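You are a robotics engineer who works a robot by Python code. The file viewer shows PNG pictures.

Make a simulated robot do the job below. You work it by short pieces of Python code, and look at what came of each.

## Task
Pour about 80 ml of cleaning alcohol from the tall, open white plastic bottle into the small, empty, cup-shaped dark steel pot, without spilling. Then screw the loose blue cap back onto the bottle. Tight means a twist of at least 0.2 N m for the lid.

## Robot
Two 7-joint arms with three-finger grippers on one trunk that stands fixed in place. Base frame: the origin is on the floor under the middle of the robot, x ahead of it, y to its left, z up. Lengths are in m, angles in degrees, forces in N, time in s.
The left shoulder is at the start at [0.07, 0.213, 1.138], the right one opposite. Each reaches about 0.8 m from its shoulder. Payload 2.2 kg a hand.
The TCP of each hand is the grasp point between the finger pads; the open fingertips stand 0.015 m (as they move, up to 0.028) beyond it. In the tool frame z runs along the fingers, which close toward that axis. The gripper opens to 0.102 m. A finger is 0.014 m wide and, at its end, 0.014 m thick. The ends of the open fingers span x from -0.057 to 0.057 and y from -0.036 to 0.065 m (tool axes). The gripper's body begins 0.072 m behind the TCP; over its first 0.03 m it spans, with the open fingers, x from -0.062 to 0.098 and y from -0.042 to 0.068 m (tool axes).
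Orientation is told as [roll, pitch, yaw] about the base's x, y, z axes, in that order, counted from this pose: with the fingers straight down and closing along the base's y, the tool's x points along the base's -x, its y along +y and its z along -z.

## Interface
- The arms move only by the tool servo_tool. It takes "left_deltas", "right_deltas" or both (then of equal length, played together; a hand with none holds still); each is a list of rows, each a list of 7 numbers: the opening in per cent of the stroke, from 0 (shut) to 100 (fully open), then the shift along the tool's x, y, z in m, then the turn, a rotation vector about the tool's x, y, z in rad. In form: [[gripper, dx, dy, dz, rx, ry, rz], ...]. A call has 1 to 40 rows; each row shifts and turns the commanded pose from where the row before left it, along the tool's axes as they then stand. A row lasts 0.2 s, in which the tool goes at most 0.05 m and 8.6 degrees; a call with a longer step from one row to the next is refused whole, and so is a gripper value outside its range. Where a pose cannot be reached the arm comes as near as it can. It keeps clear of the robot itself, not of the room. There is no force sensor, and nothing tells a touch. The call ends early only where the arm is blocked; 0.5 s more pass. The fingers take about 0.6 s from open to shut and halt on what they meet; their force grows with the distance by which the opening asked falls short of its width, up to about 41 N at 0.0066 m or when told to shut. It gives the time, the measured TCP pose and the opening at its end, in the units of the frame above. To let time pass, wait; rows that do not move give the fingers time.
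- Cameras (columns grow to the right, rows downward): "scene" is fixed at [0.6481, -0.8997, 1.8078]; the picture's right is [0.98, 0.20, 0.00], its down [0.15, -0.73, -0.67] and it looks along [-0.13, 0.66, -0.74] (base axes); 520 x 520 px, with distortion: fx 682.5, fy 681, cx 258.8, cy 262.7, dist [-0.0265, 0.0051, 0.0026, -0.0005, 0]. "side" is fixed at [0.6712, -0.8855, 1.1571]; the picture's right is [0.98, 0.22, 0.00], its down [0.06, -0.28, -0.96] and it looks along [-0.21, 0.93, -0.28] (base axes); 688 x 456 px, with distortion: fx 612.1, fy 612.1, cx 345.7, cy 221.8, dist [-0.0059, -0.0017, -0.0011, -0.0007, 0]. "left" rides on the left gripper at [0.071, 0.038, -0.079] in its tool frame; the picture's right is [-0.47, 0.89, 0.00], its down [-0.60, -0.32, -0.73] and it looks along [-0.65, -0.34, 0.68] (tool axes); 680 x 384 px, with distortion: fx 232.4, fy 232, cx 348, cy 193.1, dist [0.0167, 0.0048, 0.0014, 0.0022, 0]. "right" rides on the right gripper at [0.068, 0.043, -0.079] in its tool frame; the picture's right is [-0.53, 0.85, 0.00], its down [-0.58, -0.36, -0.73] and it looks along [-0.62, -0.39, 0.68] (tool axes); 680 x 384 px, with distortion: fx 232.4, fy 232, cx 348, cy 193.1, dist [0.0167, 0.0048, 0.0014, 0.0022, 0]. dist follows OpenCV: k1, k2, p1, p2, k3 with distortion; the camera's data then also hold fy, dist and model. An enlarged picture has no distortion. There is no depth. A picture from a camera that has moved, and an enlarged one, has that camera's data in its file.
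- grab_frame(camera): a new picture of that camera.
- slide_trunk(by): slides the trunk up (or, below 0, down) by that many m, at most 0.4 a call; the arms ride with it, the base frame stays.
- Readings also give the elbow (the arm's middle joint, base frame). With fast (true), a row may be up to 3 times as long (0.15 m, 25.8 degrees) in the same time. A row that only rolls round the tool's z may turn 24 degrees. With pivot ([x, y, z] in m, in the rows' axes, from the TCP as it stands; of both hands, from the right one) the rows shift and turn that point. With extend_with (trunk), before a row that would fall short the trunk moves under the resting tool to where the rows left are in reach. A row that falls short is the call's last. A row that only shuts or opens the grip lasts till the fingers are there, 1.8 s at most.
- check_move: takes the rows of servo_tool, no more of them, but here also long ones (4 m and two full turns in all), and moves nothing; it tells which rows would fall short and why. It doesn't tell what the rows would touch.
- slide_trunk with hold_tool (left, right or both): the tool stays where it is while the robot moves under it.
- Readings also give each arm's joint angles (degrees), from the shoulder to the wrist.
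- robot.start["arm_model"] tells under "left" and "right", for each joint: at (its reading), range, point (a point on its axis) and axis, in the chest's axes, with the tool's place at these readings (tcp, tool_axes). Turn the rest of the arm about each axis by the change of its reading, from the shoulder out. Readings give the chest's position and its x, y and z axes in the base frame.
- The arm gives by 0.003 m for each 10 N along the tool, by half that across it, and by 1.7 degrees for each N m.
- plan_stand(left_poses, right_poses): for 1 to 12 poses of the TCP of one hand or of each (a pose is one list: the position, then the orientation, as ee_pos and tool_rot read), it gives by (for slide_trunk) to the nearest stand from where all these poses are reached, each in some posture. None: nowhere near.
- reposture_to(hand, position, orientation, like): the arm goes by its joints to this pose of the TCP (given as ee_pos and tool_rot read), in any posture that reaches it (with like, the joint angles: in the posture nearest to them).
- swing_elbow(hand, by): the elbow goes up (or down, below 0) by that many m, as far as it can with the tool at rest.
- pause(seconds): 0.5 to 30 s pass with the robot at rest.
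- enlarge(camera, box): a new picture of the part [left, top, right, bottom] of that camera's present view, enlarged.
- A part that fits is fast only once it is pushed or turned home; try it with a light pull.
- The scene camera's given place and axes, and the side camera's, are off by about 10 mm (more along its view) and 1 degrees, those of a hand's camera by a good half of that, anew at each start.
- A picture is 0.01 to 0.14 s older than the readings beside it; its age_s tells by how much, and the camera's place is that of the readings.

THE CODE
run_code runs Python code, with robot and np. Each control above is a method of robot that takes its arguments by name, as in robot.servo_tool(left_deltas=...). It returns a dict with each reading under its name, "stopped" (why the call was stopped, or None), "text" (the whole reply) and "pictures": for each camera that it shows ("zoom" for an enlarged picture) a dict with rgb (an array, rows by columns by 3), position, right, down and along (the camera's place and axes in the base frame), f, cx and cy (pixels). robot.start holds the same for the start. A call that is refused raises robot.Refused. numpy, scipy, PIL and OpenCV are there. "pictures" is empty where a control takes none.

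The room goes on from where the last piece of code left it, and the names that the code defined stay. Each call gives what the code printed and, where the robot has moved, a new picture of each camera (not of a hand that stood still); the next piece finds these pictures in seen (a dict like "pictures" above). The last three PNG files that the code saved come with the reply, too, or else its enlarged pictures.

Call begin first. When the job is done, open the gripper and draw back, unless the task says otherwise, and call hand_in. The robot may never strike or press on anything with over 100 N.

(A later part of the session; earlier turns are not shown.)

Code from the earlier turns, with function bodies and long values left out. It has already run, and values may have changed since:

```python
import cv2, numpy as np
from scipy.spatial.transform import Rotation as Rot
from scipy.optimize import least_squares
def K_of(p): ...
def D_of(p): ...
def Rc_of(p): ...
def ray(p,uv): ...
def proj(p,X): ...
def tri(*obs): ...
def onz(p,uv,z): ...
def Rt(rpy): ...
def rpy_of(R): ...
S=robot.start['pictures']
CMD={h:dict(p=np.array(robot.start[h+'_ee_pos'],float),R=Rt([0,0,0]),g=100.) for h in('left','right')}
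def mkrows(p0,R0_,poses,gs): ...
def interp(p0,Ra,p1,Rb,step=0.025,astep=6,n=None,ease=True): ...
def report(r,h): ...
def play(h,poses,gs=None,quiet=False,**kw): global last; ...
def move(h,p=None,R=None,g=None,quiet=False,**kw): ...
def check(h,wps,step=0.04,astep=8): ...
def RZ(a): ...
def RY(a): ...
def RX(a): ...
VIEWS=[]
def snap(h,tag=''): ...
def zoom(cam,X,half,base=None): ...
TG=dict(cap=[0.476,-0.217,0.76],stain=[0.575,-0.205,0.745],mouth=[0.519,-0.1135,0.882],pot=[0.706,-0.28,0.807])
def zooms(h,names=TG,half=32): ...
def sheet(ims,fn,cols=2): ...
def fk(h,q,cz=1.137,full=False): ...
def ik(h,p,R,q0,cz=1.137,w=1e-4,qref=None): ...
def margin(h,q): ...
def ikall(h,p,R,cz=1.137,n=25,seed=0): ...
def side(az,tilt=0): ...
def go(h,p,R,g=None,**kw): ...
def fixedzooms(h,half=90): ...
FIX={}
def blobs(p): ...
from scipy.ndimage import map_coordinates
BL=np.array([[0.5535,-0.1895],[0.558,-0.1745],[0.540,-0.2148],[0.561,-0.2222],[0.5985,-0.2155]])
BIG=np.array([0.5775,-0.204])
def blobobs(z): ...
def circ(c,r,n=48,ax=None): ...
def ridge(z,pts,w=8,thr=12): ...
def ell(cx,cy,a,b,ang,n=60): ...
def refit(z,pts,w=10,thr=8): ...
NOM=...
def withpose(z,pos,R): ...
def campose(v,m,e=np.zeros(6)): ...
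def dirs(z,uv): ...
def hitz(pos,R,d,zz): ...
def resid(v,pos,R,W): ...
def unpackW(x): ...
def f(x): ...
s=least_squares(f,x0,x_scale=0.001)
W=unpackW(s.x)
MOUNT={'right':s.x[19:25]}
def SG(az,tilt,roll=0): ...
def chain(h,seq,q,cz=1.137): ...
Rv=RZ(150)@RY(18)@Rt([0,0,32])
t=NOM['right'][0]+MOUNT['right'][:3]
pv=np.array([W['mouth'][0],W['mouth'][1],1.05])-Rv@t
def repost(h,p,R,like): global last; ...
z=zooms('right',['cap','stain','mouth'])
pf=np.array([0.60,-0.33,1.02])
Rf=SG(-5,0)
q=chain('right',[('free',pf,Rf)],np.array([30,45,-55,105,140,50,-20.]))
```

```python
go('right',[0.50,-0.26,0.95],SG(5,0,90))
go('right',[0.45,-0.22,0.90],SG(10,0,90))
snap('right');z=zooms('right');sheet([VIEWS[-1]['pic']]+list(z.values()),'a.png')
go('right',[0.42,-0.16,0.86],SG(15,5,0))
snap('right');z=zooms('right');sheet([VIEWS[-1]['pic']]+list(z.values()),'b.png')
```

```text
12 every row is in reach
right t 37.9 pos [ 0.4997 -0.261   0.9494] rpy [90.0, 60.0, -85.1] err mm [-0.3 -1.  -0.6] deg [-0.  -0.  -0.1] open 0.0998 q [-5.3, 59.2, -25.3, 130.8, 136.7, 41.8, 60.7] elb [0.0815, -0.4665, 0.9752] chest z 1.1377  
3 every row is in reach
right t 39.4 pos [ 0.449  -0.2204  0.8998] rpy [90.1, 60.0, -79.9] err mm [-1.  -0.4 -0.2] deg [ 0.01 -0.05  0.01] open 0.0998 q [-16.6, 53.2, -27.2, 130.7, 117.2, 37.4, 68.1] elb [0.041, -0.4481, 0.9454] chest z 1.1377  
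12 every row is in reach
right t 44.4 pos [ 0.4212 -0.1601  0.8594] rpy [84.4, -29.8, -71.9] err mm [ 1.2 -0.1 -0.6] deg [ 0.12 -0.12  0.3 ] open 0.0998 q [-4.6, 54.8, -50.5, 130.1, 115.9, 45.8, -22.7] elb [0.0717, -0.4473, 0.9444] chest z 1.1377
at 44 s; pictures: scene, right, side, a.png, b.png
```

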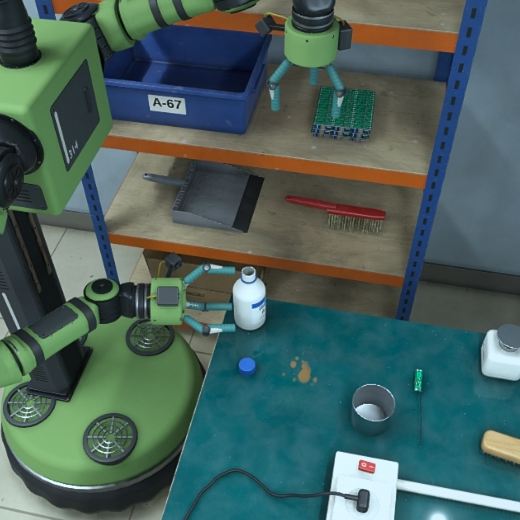

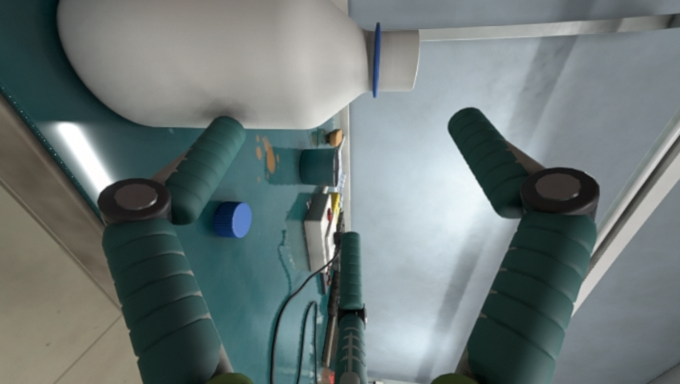

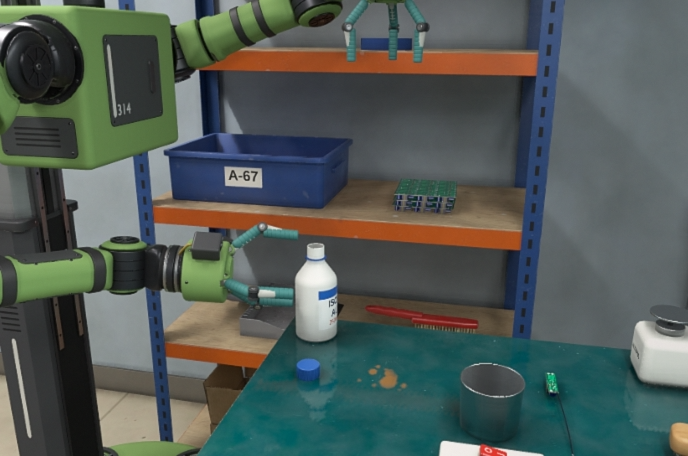

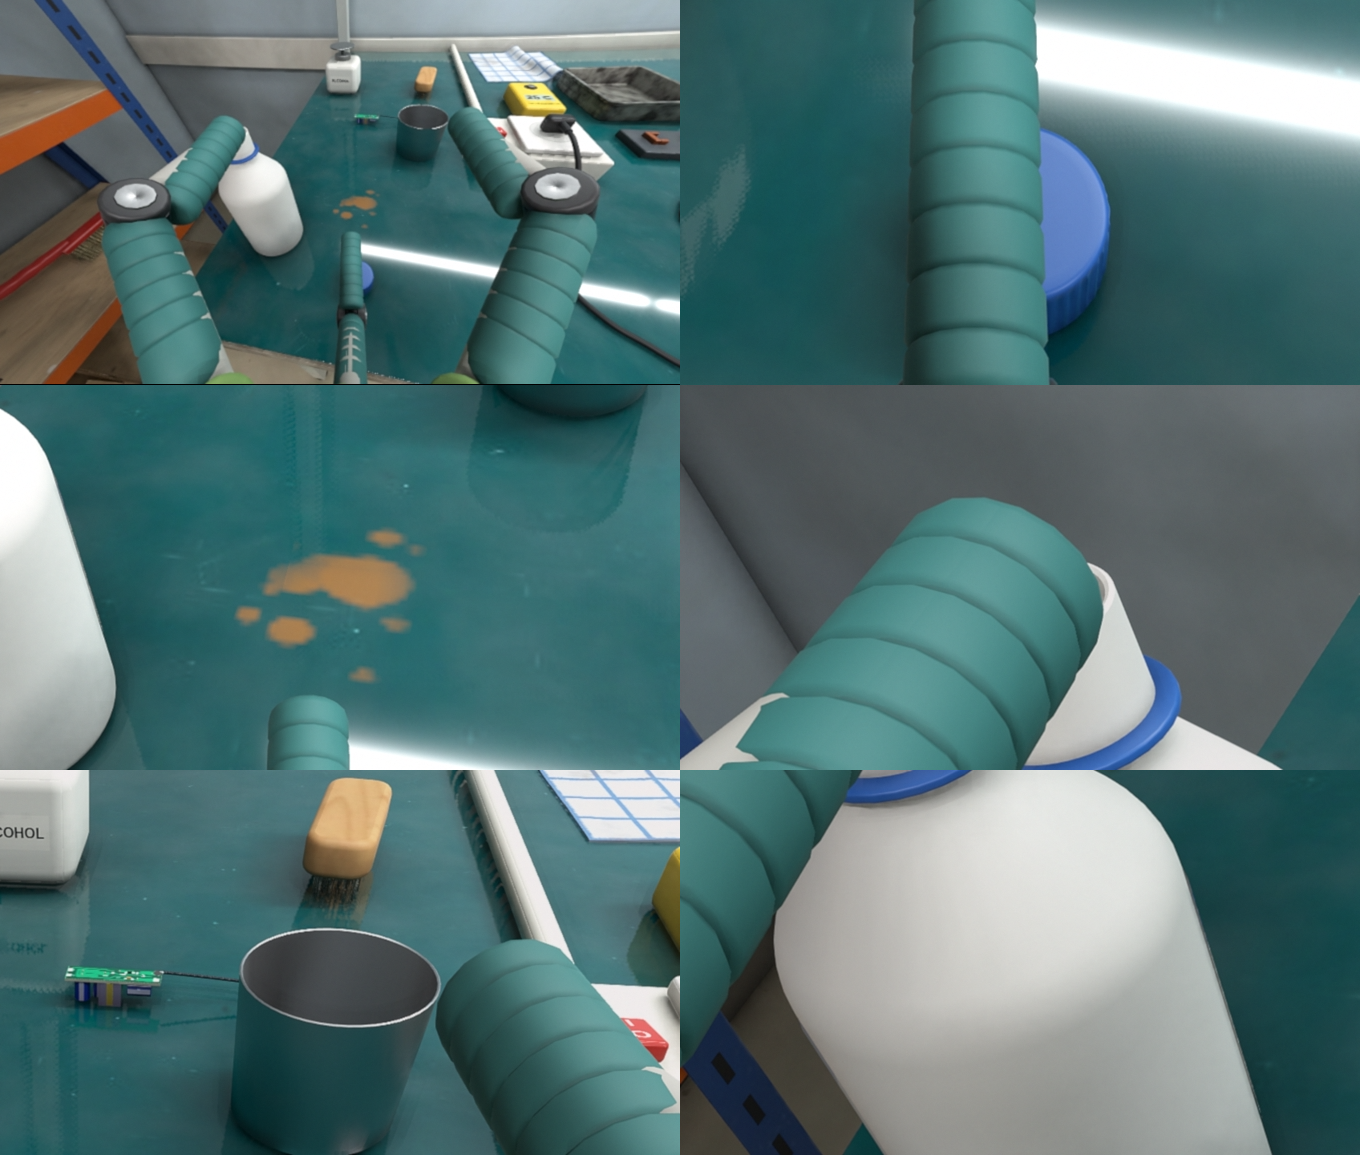

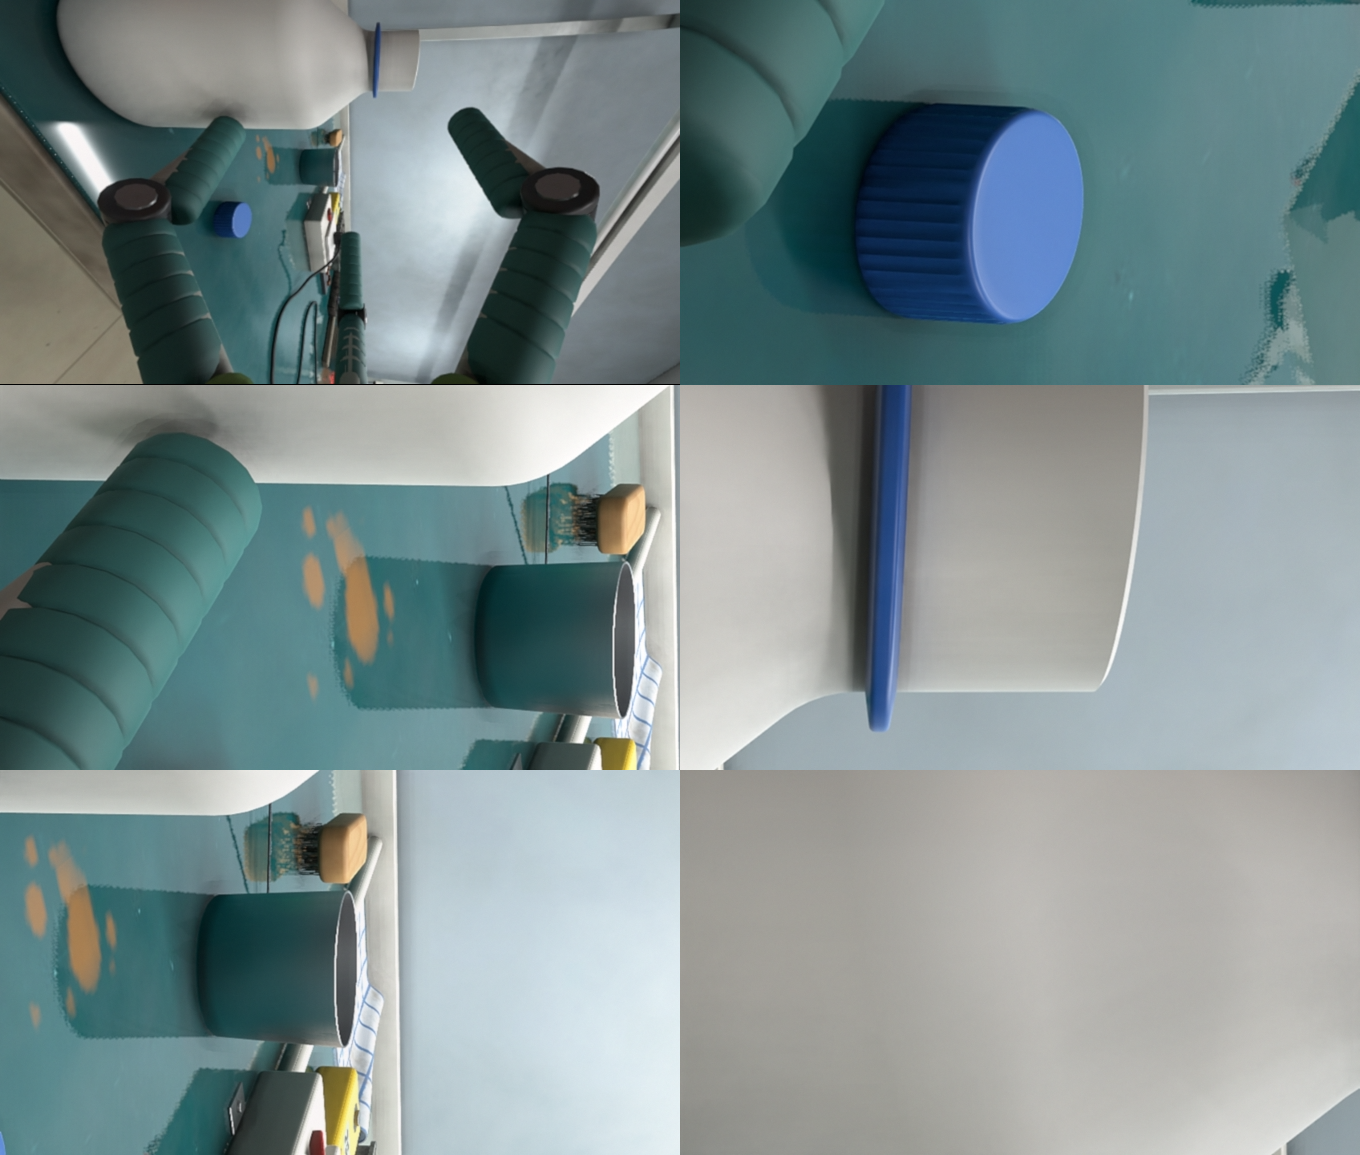

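```python
X,e=tri((seen['scene'],(249,271.5)),(seen['side'],(315.5,246)));X0,e0=tri((S['scene'],(280,281.5)),(S['side'],(355.5,252)));print(X,X0,X-X0)
zs=[zoom('side',[0.47,-0.13,0.82],75),zoom('scene',[0.47,-0.13,0.80],70)]
sheet(zs,'a.png')
print(last['text'])
```

```text
[ 0.4594 -0.1042  0.8824] [ 0.5186 -0.1153  0.8817] [-0.0592  0.0111  0.0007]
clock: 44.4
left_ee_pos: [0.5189, 0.0699, 1.152]
left_tool_rot: [0.0, 0.0, 0.0]
left_opening: 0.0997
left_joint angles: [108.9, 13.8, -75.0, 64.1, -80.9, 115.1, -125.2]
left_elbow: [0.3499, 0.2588, 1.2416]
right_ee_pos: [0.4212, -0.1601, 0.8594]
right_tool_rot: [84.4, -29.8, -71.9]
right_opening: 0.0998
right_joint angles: [-4.6, 54.8, -50.5, 130.1, 115.9, 45.8, -22.7]
right_elbow: [0.0717, -0.4473, 0.9444]
right joints allow a turn about the tool's z of: [260.0, -160.0]
trunk travel left (down, up): [-0.675, 0.265]
chest position: [0.0001, 0.0009, 1.1377]
chest axes: [[1.0, 0.0, 0.0], [0.0, 1.0, 0.0], [0.0, 0.0, 1.0]]
at 44 s; pictures: a.png
```

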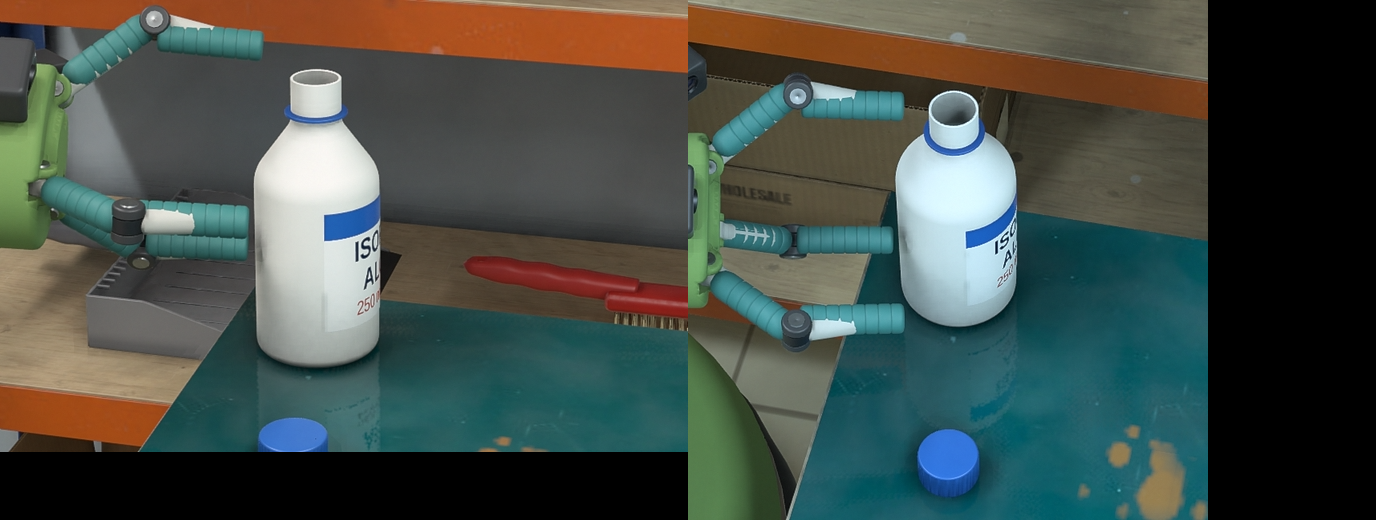

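```python
go('right',CMD['right']['p']-0.04*CMD['right']['R'][:,2]+[0,-0.005,0],CMD['right']['R'])
print(len(VIEWS))
def blobobs(z):
    b=blobs(z);b=[t for t in b if np.linalg.norm(onz(z,t[0],.749)[:2]-[0.575,-0.207])<0.06]
    big=max(b,key=lambda t:t[1]);off=onz(z,big[0],.749)[:2]-BIG;out={}
    for c,A in b:
        X=onz(z,c,.749)[:2]-off;d=np.linalg.norm(BL-X,axis=1)
        if d.min()<0.004: out[int(d.argmin())]=c
    return out
for v in VIEWS[5:]: v['blob']=blobobs(v['z']['stain']);v['rim']={};print(v['blob'])
ims=[]
def addrim(v,n,c):
    z=v['z'][n];X=onz(z,c,W[n][2]);q=refit(z,proj(z,circ(X,W[n][3],60)),w=8);v['rim'][n]=q;im=z['rgb'].copy()
    for a in q: cv2.circle(im,tuple(np.round(a).astype(int)),1,(255,0,0),-1)
    ims.append(im)
addrim(VIEWS[6],'pot',(340,207))
addrim(FIX['side'],'pot',(301,231));addrim(FIX['scene'],'pot',(306,269))
addrim(FIX['side'],'mouth',(341,251));addrim(FIX['scene'],'mouth',(315,269))
sheet(ims,'a.png',cols=3)
def fixpose(v,e): return v['pic']['position']+e[:3],Rot.from_rotvec(e[3:]).as_matrix()@Rc_of(v['pic'])
def f(x):
    W=unpackW(x);m=x[19:25];out=list(m[:3]/0.005)+list(m[3:]/0.012)
    for j,v in enumerate(FIX.values()):
        e=x[25+6*j:31+6*j];out+=list(e[:3]/0.01)+list(e[3:]/0.015);out+=resid(v,*fixpose(v,e),W)
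    for i,v in enumerate(VIEWS):
        e=x[37+6*i:43+6*i];out+=list(e[:3]/0.0004)+list(e[3:]/0.0015);out+=resid(v,*campose(v,m,e),W)
    return np.array(out)
x0=np.r_[s.x[:25],np.zeros(12+6*len(VIEWS))]
s=least_squares(f,x0,x_scale=0.001);W=unpackW(s.x);MOUNT={'right':s.x[19:25]};FE=dict(zip(FIX,s.x[25:37].reshape(2,6)))
sd=np.sqrt(np.diag(np.linalg.inv(s.jac.T@s.jac)))
print('cost',s.cost,len(s.fun));print(W);print('mount',MOUNT['right'][:3],np.degrees(MOUNT['right'][3:]));print('sd',sd[[0,11,12,13,14,15,16,17,18,19,20,21]]*1000,np.degrees(sd[22:25]))
print(s.x[25:].reshape(-1,6)*[1000,1000,1000,57.3,57.3,57.3]);print(sd[25:37]*1000)
```

```text
2 every row is in reach
right t 45.4 pos [ 0.3828 -0.1748  0.8651] rpy [84.4, -29.8, -71.8] err mm [1.3 0.5 1.6] deg [ 0.12 -0.12  0.4 ] open 0.0998 q [-11.9, 60.6, -50.2, 134.5, 108.7, 49.3, -16.9] elb [0.0519, -0.4656, 0.9696] chest z 1.1377  
8
{3: array([364.9351, 164.6494]), 2: array([411.3333, 169.8939]), 4: array([294.8057, 190.8436]), 0: array([395.7969, 216.7969]), 1: array([393.7438, 241.3967])}
{4: array([385.5151, 152.6411]), 1: array([247.9375, 229.0278]), 0: array([290.2268, 245.4852]), 3: array([394.2176, 238.7765]), 2: array([362.7176, 289.7941])}
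{1: array([308.4937, 137.0837]), 0: array([313.2433, 195.1314]), 4: array([388.375, 216.567]), 3: array([347.94, 289.01]), 2: array([312.5   , 299.9674])}
cost 24.860356151223783 830
{'zt': np.float64(0.7495981873033016), 'bl': array([[ 0.5511, -0.1935],
       [ 0.5556, -0.1789],
       [ 0.5377, -0.2182],
       [ 0.5584, -0.2256],
       [ 0.5952, -0.2186]]), 'mouth': array([ 0.5108, -0.1178,  0.8875,  0.0114]), 'pot': array([ 0.7002, -0.281 ,  0.8092,  0.0346])}
mount [0.0014 0.0014 0.0028] [ 0.1206 -0.256  -0.1375]
sd [0.5765 0.3579 0.506  0.3847 0.0524 0.787  0.4266 0.4276 0.1488 0.608  0.508  0.724 ] [0.0608 0.0789 0.1026]
[[ -2.1704 -16.3343  12.0872   0.0267  -0.2914  -0.3349]
 [ -4.9291   2.9768  -4.4641   0.0132   0.5504   0.2834]
 [  0.3307  -0.0126  -0.2982  -0.1058  -0.0143   0.1299]
 [  0.093   -0.597    0.0994  -0.0186   0.0254  -0.0358]
 [  0.2478  -0.4021  -0.048   -0.0241   0.0035  -0.1067]
 [ -0.2611   0.2359   0.1355   0.0223   0.0168   0.0425]
 [ -0.0566   0.0733   0.0575   0.0362   0.0063   0.0166]
 [ -0.3108   0.1859   0.1207   0.0679   0.0713   0.0449]
 [ -0.2228   0.1129   0.1459   0.001   -0.0274  -0.044 ]
 [  0.1913   0.425   -0.225    0.0692   0.0355   0.0517]]
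[2.6159 2.9887 1.9309 1.5599 1.9202 3.1159 3.3115 3.5888 4.1727 2.1577 2.1717 2.4959]
at 45 s; pictures: scene, right, side
```

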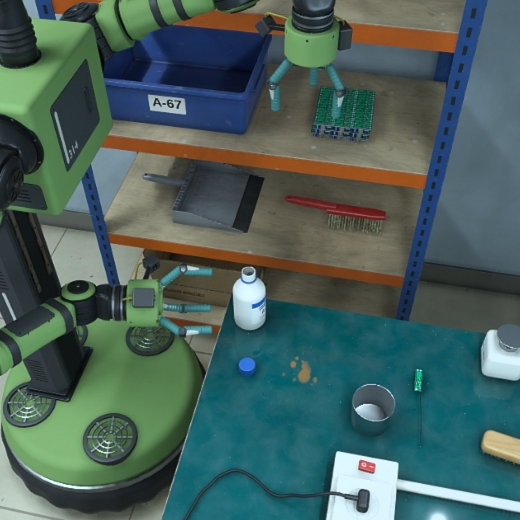

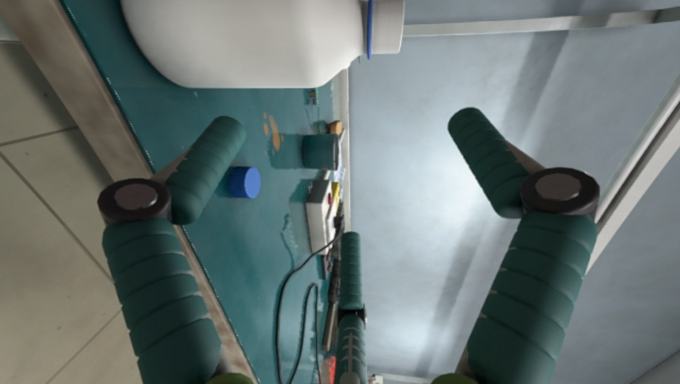

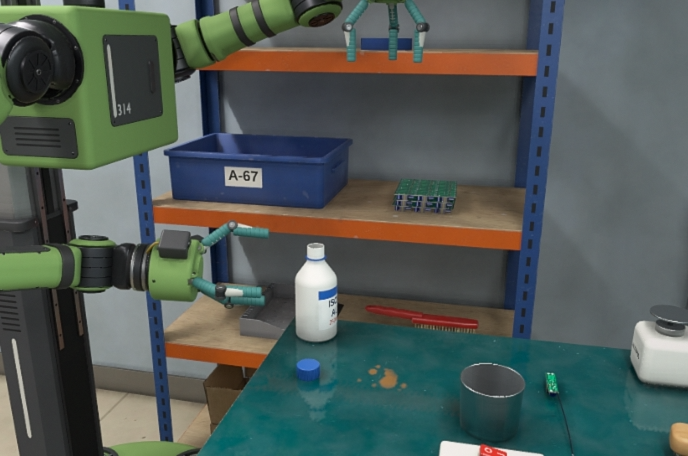

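```python
ZT=0.7497
def cal(z,cam):
    if cam in FIX: pos,R=fixpose(FIX[cam],FE[cam])
    else: pos,R=campose(dict(h=cam,p=CMD[cam]['p'],R=CMD[cam]['R']),MOUNT[cam])
    return withpose(z,pos,R)
def calv(v,n): return withpose(v['z'][n] if n else v['pic'],*(fixpose(v,FE[v['h']]) if v['h'] in FIX else campose(v,MOUNT[v['h']])))
BASE={c:FIX[c]['pic'] for c in FIX};BASE['right']=S['right'];BASE['left']=S['left']
def cz(cam,X,half): return cal(zoom(cam,X,half,cal(BASE[cam],cam)),cam)
def draw(z,curves,col=(255,0,0),im=None,sc=1):
    im=z['rgb'].copy() if im is None else im
    if sc!=1 and im.shape==z['rgb'].shape: im=cv2.resize(im,None,fx=sc,fy=sc,interpolation=cv2.INTER_CUBIC)
    for c in curves:
        for a in proj(z,c):
            a=(a+.5)*sc-.5
            if abs(a).max()<5000: cv2.circle(im,tuple(np.round(a*16).astype(int)),12,col,-1,cv2.LINE_AA,4)
    return im
def findrim(z,c,r,w=14):
    q=refit(z,proj(z,circ(c,r,60)),w=w);d=dirs(z,q);X=hitz(z['position'],Rc_of(z),d,c[2])
    s=least_squares(lambda x:np.linalg.norm(X[:,:2]-x[:2],axis=1)-x[2],[c[0],c[1],r]);return s.x,q
B=np.array([0.4516,-0.1067,0.8875])
zz={c:cz(c,B,44) for c in FIX}
for c in FIX: print(c,findrim(zz[c],B,0.0114,8)[0])
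# profile from the old side view
z=calv(FIX['side'],'body');g=z['rgb'].astype(float).min(2)
ax=W['mouth'][:2];dv=np.r_[ax-z['position'][:2],0];dv/=np.linalg.norm(dv);sv=np.array([dv[1],-dv[0],0])
for h in np.r_[0.002,0.004,0.006,0.01,0.03,0.06,np.arange(0.08,0.138,0.003)]:
    rr=np.arange(0.005,0.04,0.0001);o=[]
    for sg in(-1,1):
        uv=proj(z,np.r_[ax,ZT+h]+sg*rr[:,None]*sv);v=map_coordinates(g,[uv[:,1],uv[:,0]],order=1);o.append(rr[np.argmin(v[4:]-v[:-4])+2])
    print(round(h,3),np.round(np.array(o)*1000,1),end=' | ')
capc=[]
print()
print(tri((calv(VIEWS[0],'cap'),(332,181)),(calv(VIEWS[1],'cap'),(378,203)),(calv(VIEWS[2],'cap'),(303,207)),(calv(VIEWS[3],'cap'),(381,192)),(calv(VIEWS[4],'cap'),(368,233)),(calv(VIEWS[7],'cap'),(347,215))))
```

```text
side [ 0.4504 -0.1052  0.0115]
scene [ 0.4504 -0.1053  0.0115]
0.002 [30. 30.] | 0.004 [30.4 30. ] | 0.006 [30.4 29.9] | 0.01 [30.4 29.9] | 0.03 [30.3 25.5] | 0.06 [30.3  8.6] | 0.08 [30.3 30.1] | 0.083 [30.3 30. ] | 0.086 [30.3 30. ] | 0.089 [29.9 29.5] | 0.092 [28.8 28.7] | 0.095 [27.6 27.5] | 0.098 [25.7 25.8] | 0.101 [23.7 23.5] | 0.104 [21.4 21.2] | 0.107 [19.2 19.1] | 0.11 [16.9 16.8] | 0.113 [14.6 14.5] | 0.116 [12.7 12.6] | 0.119 [8.1 8.7] | 0.122 [12.  12.1] | 0.125 [12. 12.] | 0.128 [12. 12.] | 0.131 [12. 12.] | 0.134 [12.  11.9] | 0.137 [12.1 11.9] | 
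(array([ 0.47  , -0.2202,  0.7643]), [0.0006, 0.0003, 0.0005, 0.0005, 0.0004, 0.0008])
at 45 s; pictures: 106_zoom.png, 107_zoom.png
```

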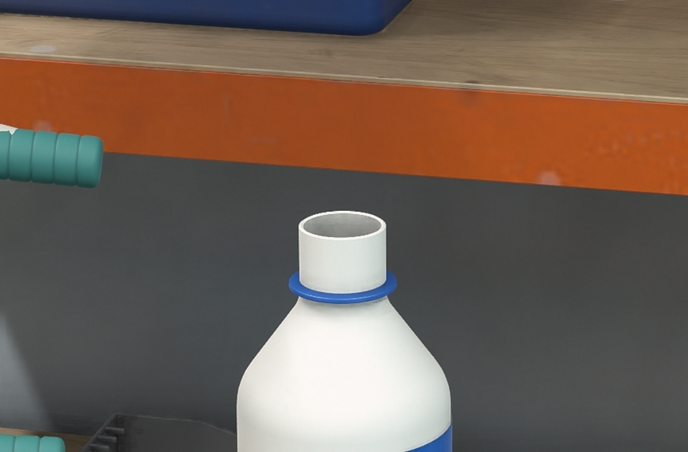

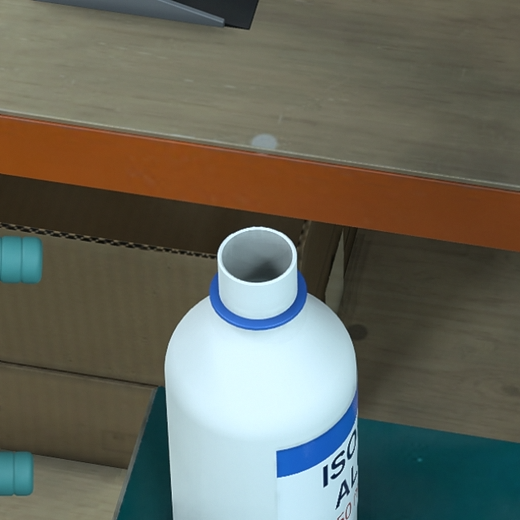

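```python
PROF=np.array([[0,0],[0,0.026],[0.0015,0.0288],[0.005,0.030],[0.086,0.030],[0.089,0.0297],[0.092,0.0287],[0.095,0.0275],[0.098,0.0257],[0.101,0.0236],[0.104,0.0213],[0.107,0.0191],[0.110,0.0168],[0.113,0.0145],[0.116,0.0126],[0.118,0.012],[0.119,0.012],[0.1191,0.015],[0.121,0.015],[0.1211,0.012],[0.138,0.012]])
PD=np.concatenate([np.linspace(PROF[i],PROF[i+1],max(2,int(np.linalg.norm(PROF[i+1]-PROF[i])/0.0002))) for i in range(len(PROF)-1)])
def tipz(rho):
    dr=rho+0.010-0.033;return 0.015+np.sqrt(0.0525**2-dr**2)-np.sqrt(0.0525**2-0.035**2)
def rods(p,R,rho,n=46):
    z=tipz(rho)-np.linspace(0,0.045,n)
    return [p+np.stack([np.full(n,rho*np.cos(a)),np.full(n,rho*np.sin(a)),z],1)@R.T for a in np.radians([90,210,330])]
def gaps(p,R,rho,b):
    out=[];hs=[]
    for r in rods(p,R,rho):
        hr=np.c_[r[:,2]-ZT,np.linalg.norm(r[:,:2]-b[:2],axis=1)]
        d=np.linalg.norm(hr[:,None]-PD[None],axis=2);i,j=np.unravel_index(d.argmin(),d.shape);out.append(d[i,j]-0.007);hs.append((i,round(PD[j,0],4)))
    return np.array(out),hs
def solvegrasp(b,az,tilt,hT,depth,base=-120,sg=1):
    fw=np.array([np.cos(np.radians(az)),np.sin(np.radians(az)),0]);rt=np.array([fw[1],-fw[0],0])
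    def pose(x): return np.r_[b[:2],ZT+hT]+depth*fw+x[0]*rt,side(az,tilt)@RZ(base+x[1]*1000)
    s=least_squares(lambda x:gaps(*pose(x),x[2],b)[0]*1000,[-0.012*sg,0.003*sg,0.048],diff_step=1e-2,x_scale=0.001)
    p,R=pose(s.x);print('lat',s.x[0],'roll',s.x[1]*1000,'rho',s.x[2],'open',2*(s.x[2]-0.007),gaps(p,R,s.x[2],b));return p,R,s.x[2],fw,rt
B=np.array([0.4504,-0.1052,0.8875])
pg,Rg,rho,fw,rt=solvegrasp(B,15,8,0.060,0.002)
print(pg,'open gaps',gaps(pg+[0,0,0.008]-0.002*rt,Rg,0.058,B))
print('edge',onz(cal(seen['side'],'side'),(200,455),ZT),onz(cal(seen['scene'],'scene'),(163,519),ZT),onz(calv(VIEWS[0],None),(516,65),ZT),onz(calv(VIEWS[0],None),(300,66),ZT))
# retained volume by tilt
hh=np.arange(0.00125,0.138,0.0005);ri=np.interp(hh,PROF[PROF[:,1]!=0.015][1:,0],PROF[PROF[:,1]!=0.015][1:,1])-0.0011
def vmax(th,head=0):
    t=np.radians(th);d=np.clip((0.0109*np.sin(t)-(0.138-hh)*np.cos(t)-head)/np.sin(t)/ri,-1,1)
    return float((ri**2*(np.arccos(d)-d*np.sqrt(1-d*d))).sum()*0.0005*1e6)
print({t:round(vmax(t)) for t in(10,30,40,45,50,55,60,65,70,75,80,85,90,95,100)})
```

```text
lat -0.010198098795507572 roll 4.48091710066318 rho 0.04734200958246953 open 0.08068401916493906 (array([ 0., -0., -0.]), [(np.int64(27), np.float64(0.0989)), (np.int64(24), np.float64(0.0567)), (np.int64(19), np.float64(0.0209))])
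[ 0.4497 -0.0948  0.8097] open gaps (array([0.0152, 0.0086, 0.008 ]), [(np.int64(24), np.float64(0.121)), (np.int64(16), np.float64(0.0637)), (np.int64(10), np.float64(0.0199))])
edge [ 0.4036 -0.4013  0.7497] [ 0.4015 -0.5178  0.7497] [ 0.4012 -0.0501  0.7497] [ 0.3996 -0.3093  0.7497]
{10: 277, 30: 276, 40: 275, 45: 274, 50: 273, 55: 268, 60: 261, 65: 249, 70: 231, 75: 201, 80: 158, 85: 113, 90: 69, 95: 32, 100: 9}
at 45 s; pictures: none, as the robot has not moved
```

```python
def bottle_curves(base,Rb=np.eye(3),hs=((0.005,0.03),(0.086,0.03),(0.12,0.015),(0.138,0.012))):
    return [circ([0,0,h],r,40)@Rb.T+base for h,r in hs]
po=pg+[0,0,0.008]-0.002*rt
go('right',po-0.085*fw+[0,0,0.02],Rg)
go('right',po-0.06*fw,Rg)
def look(cams,X,halves,curves=(),fn='a.png'):
    zs=[cz(c,X,h) if h else cal(robot.grab_frame(camera=c)['pictures'][c],c) for c,h in zip(cams,halves)]
    sheet([draw(z,curves) for z in zs],fn);return zs
c=CMD['right']
zs=look(['side','scene','right'],[0.43,-0.11,0.81],[75,70,0],bottle_curves(np.r_[B[:2],ZT])+[r[::5] for r in rods(c['p'],c['R'],0.058)])
```

```text
2 every row is in reach
right t 46.8 pos [ 0.3669 -0.1152  0.8383] rpy [81.2, -25.5, -71.2] err mm [-0.2 -0.3  0.6] deg [-0.22 -0.12  0.02] open 0.0998 q [-9.9, 47.5, -57.2, 132.2, 111.2, 51.5, -26.4] elb [0.0452, -0.4193, 0.9162] chest z 1.1368  
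1 every row is in reach
right t 47.7 pos [ 0.392  -0.109   0.8179] rpy [81.3, -25.4, -71.2] err mm [ 0.8 -0.6  0.2] deg [-0.09 -0.18  0.06] open 0.0998 q [-6.5, 44.2, -56.6, 125.6, 111.9, 48.4, -24.4] elb [0.0607, -0.4038, 0.9043] chest z 1.1368
at 48 s; pictures: scene, right, side, a.png
```

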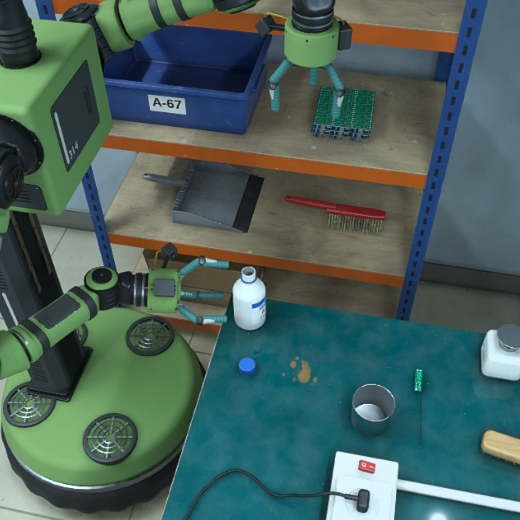

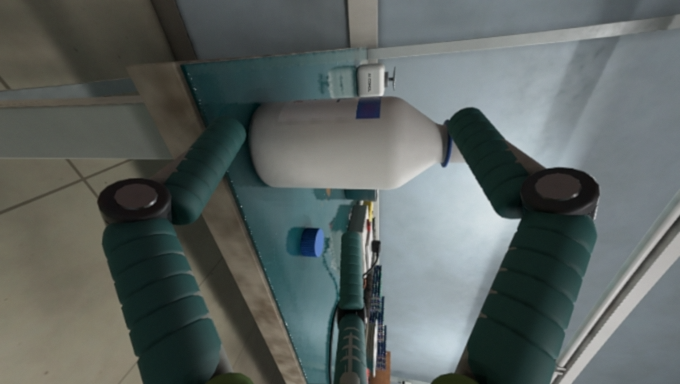

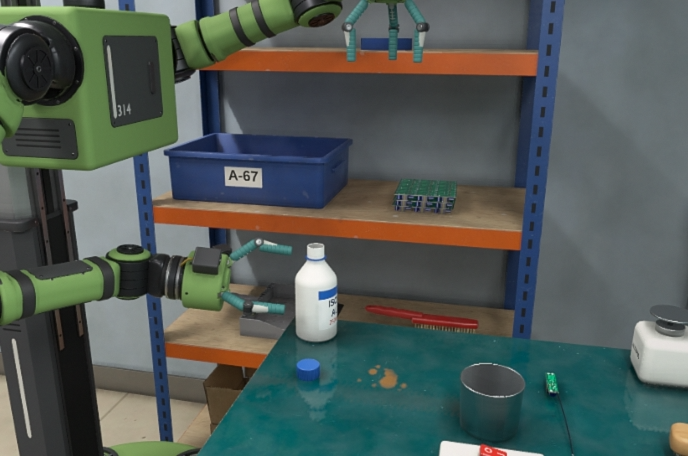

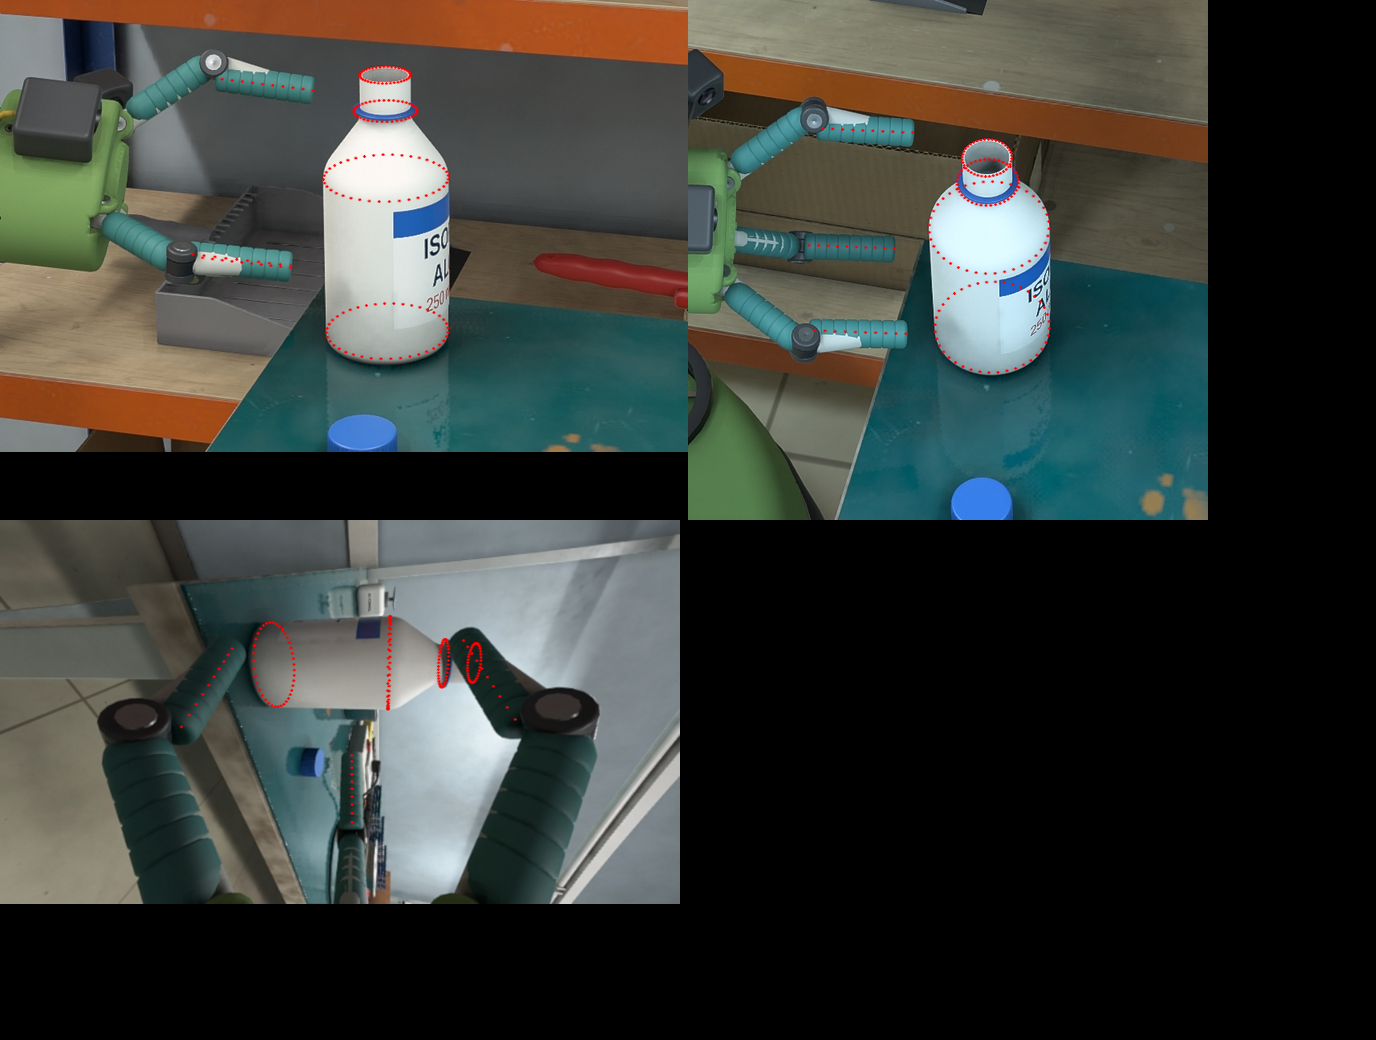

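```python
go('right',po,Rg,step=0.012)
p1=pg+[0,0,0.003]-0.0008*rt
play('right',interp(po,Rg,p1,Rg,n=4)+[(p1,Rg)]*2,[97,94,91,88,88,88])
c=CMD['right']
zs=look(['side','scene','right'],[0.43,-0.11,0.81],[65,60,0],bottle_curves(np.r_[B[:2],ZT])+[r[::5] for r in rods(c['p'],c['R'],last['right_opening']/2+0.007)])
```

```text
2 every row is in reach
right t 49.5 pos [ 0.4496 -0.0944  0.8186] rpy [81.2, -25.4, -71.0] err mm [ 0.4 -1.5  0.9] deg [-0.12 -0.09  0.22] open 0.0998 q [2.5, 38.8, -55.4, 119.1, 121.4, 45.0, -29.6] elb [0.0982, -0.3852, 0.8901] chest z 1.1368  
right t 51.3 pos [ 0.4488 -0.0951  0.8117] rpy [81.2, -25.3, -71.0] err mm [-0.7 -1.  -1. ] deg [-0.03 -0.06  0.22] open 0.0879 q [2.2, 38.4, -55.5, 117.9, 120.2, 44.5, -28.4] elb [0.0948, -0.3853, 0.8883] chest z 1.1368
at 51 s; pictures: scene, right, side, a.png
```

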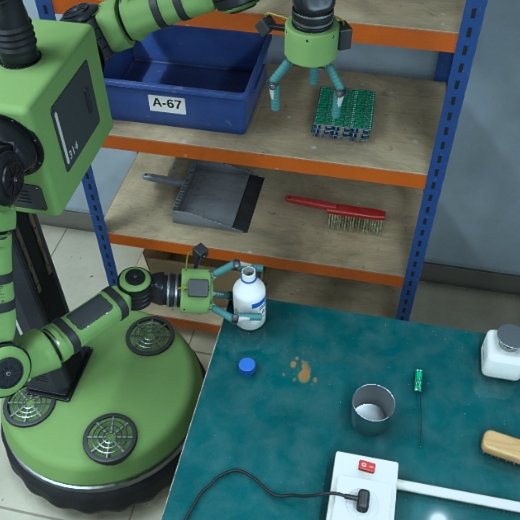

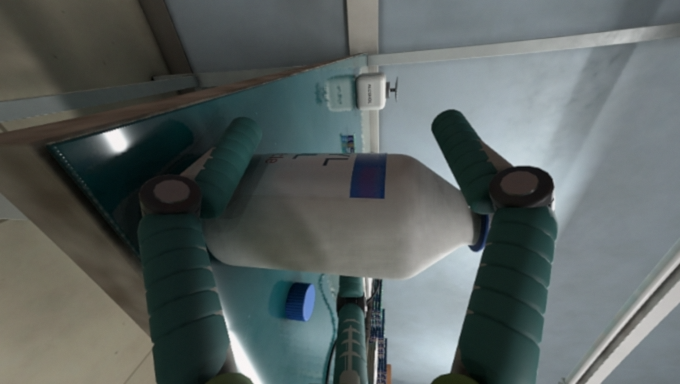

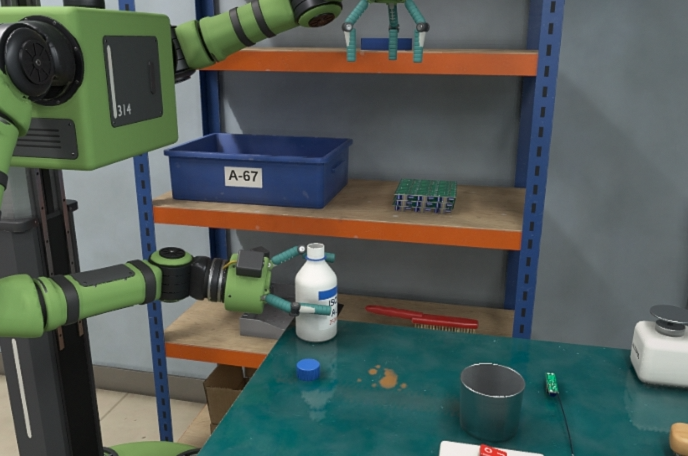

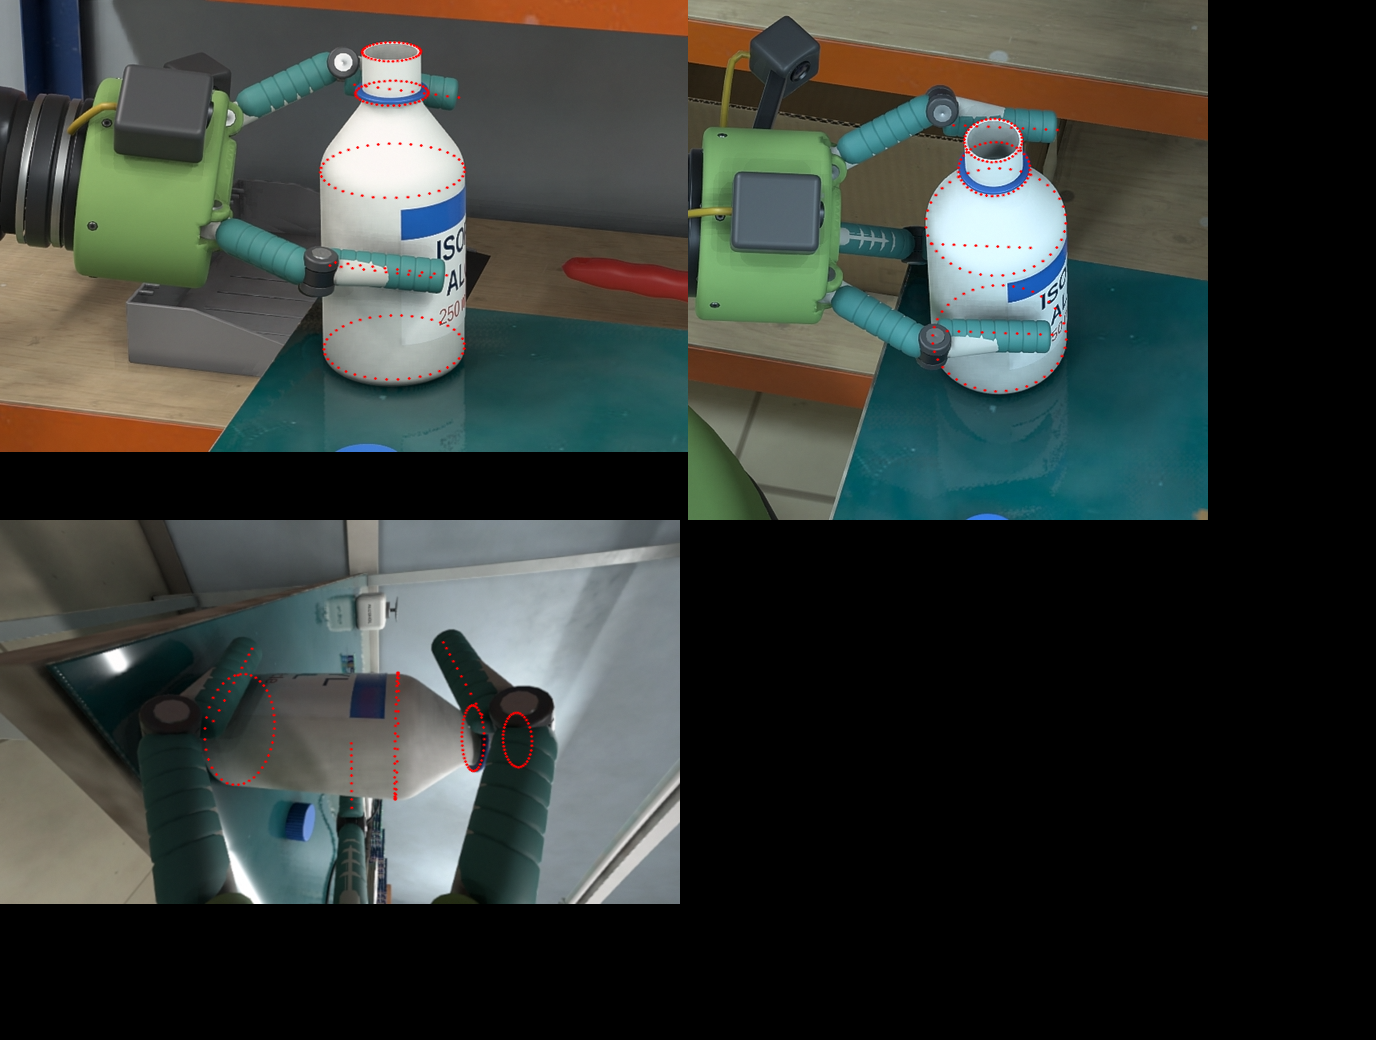

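```python
play('right',interp(p1,Rg,pg,Rg,n=2)+[(pg,Rg)]*2,[84.5,84.5,84.5,84.5])
for g in(81,77.5,74):
    play('right',[(pg,Rg)]*2,g)
c=CMD['right']
zs=look(['side','scene','right'],[0.43,-0.11,0.81],[65,60,0],bottle_curves(np.r_[B[:2],ZT])+[r[::5] for r in rods(c['p'],c['R'],last['right_opening']/2+0.007)])
```

```text
right t 52.2 pos [ 0.4502 -0.0945  0.8111] rpy [81.2, -25.4, -71.0] err mm [0.5 0.3 1.4] deg [-0.12 -0.09  0.22] open 0.084 q [2.1, 38.4, -55.4, 117.5, 119.7, 44.2, -27.8] elb [0.0948, -0.3853, 0.8883] chest z 1.1368  
right t 52.8 pos [ 0.4501 -0.0944  0.8111] rpy [81.2, -25.3, -71.0] err mm [0.4 0.4 1.4] deg [-0.03 -0.06  0.22] open 0.08 q [2.1, 38.4, -55.4, 117.5, 119.7, 44.2, -27.8] elb [0.0948, -0.3853, 0.8883] chest z 1.1368  
right t 53.4 pos [ 0.4501 -0.0944  0.8111] rpy [81.2, -25.3, -71.0] err mm [0.4 0.4 1.4] deg [-0.03 -0.06  0.22] open 0.077 q [2.1, 38.4, -55.4, 117.5, 119.7, 44.2, -27.8] elb [0.0948, -0.3853, 0.8883] chest z 1.1368  
right t 54.0 pos [ 0.4502 -0.0946  0.8113] rpy [81.2, -25.3, -71.0] err mm [0.5 0.2 1.6] deg [-0.03 -0.06  0.22] open 0.0746 q [2.1, 38.4, -55.4, 117.5, 119.7, 44.2, -27.8] elb [0.0948, -0.3853, 0.8883] chest z 1.1368
at 54 s; pictures: scene, right, side, a.png
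```

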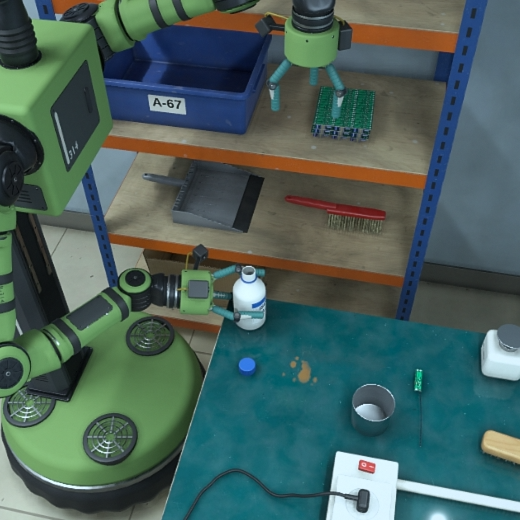

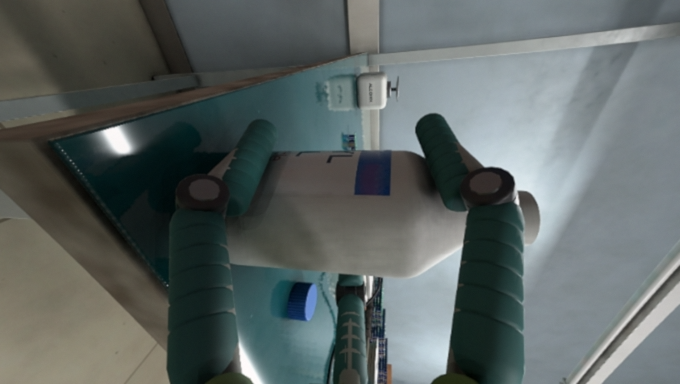

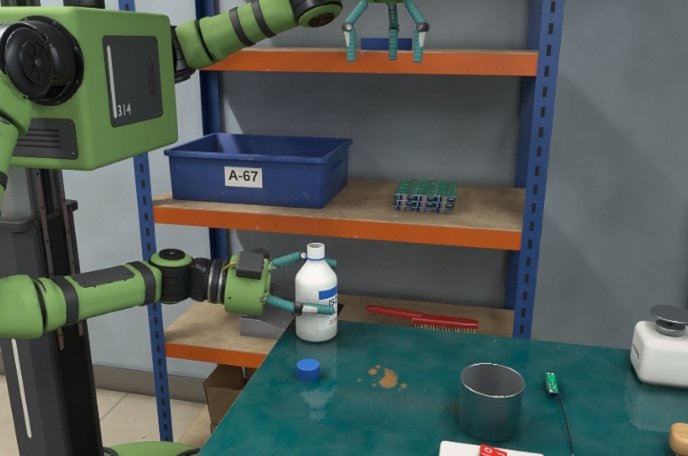

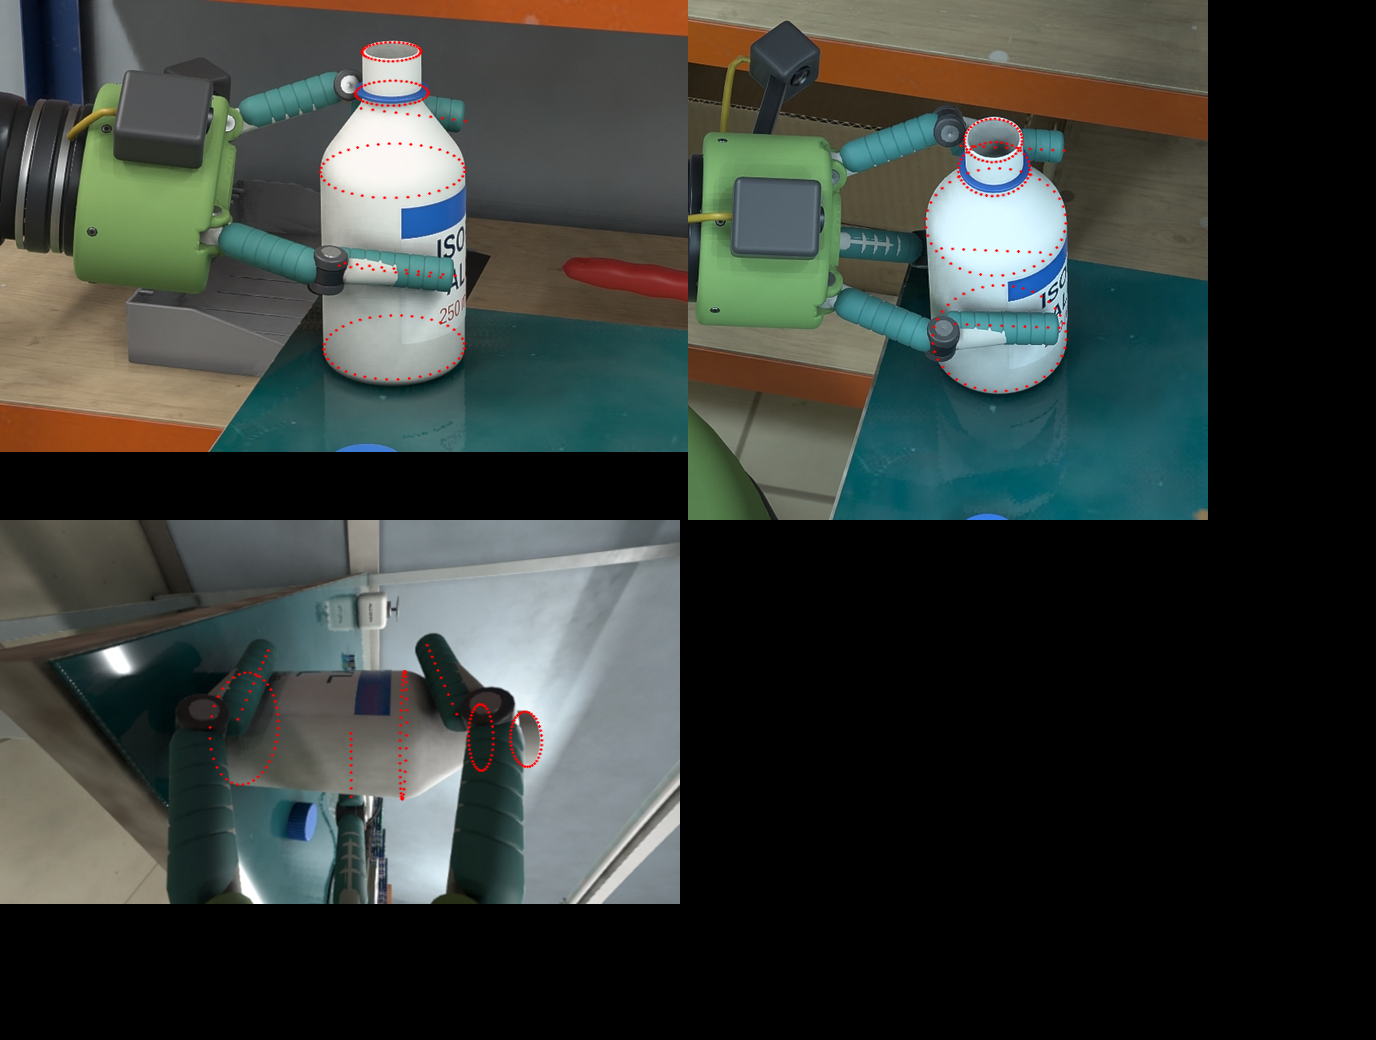

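```python
for g in(70.5,67):
    play('right',[(pg,Rg)]*3,g)
c=CMD['right']
zs=look(['side','scene','right'],[0.43,-0.11,0.81],[65,60,0],bottle_curves(np.r_[B[:2],ZT])+[r[::5] for r in rods(c['p'],c['R'],last['right_opening']/2+0.008)])
```

```text
right t 55.2 pos [ 0.4499 -0.0946  0.811 ] rpy [81.3, -25.1, -71.1] err mm [0.2 0.2 1.3] deg [ 0.19 -0.08  0.16] open 0.0736 q [2.0, 38.4, -55.3, 117.5, 119.5, 44.2, -27.5] elb [0.0954, -0.3797, 0.8855] chest z 1.1368  
right t 56.0 pos [ 0.4498 -0.0946  0.811 ] rpy [81.3, -25.1, -71.1] err mm [0.1 0.2 1.3] deg [ 0.19 -0.08  0.16] open 0.0733 q [2.0, 38.4, -55.3, 117.5, 119.5, 44.2, -27.5] elb [0.0954, -0.3797, 0.8855] chest z 1.1368
at 56 s; pictures: scene, side, a.png
```

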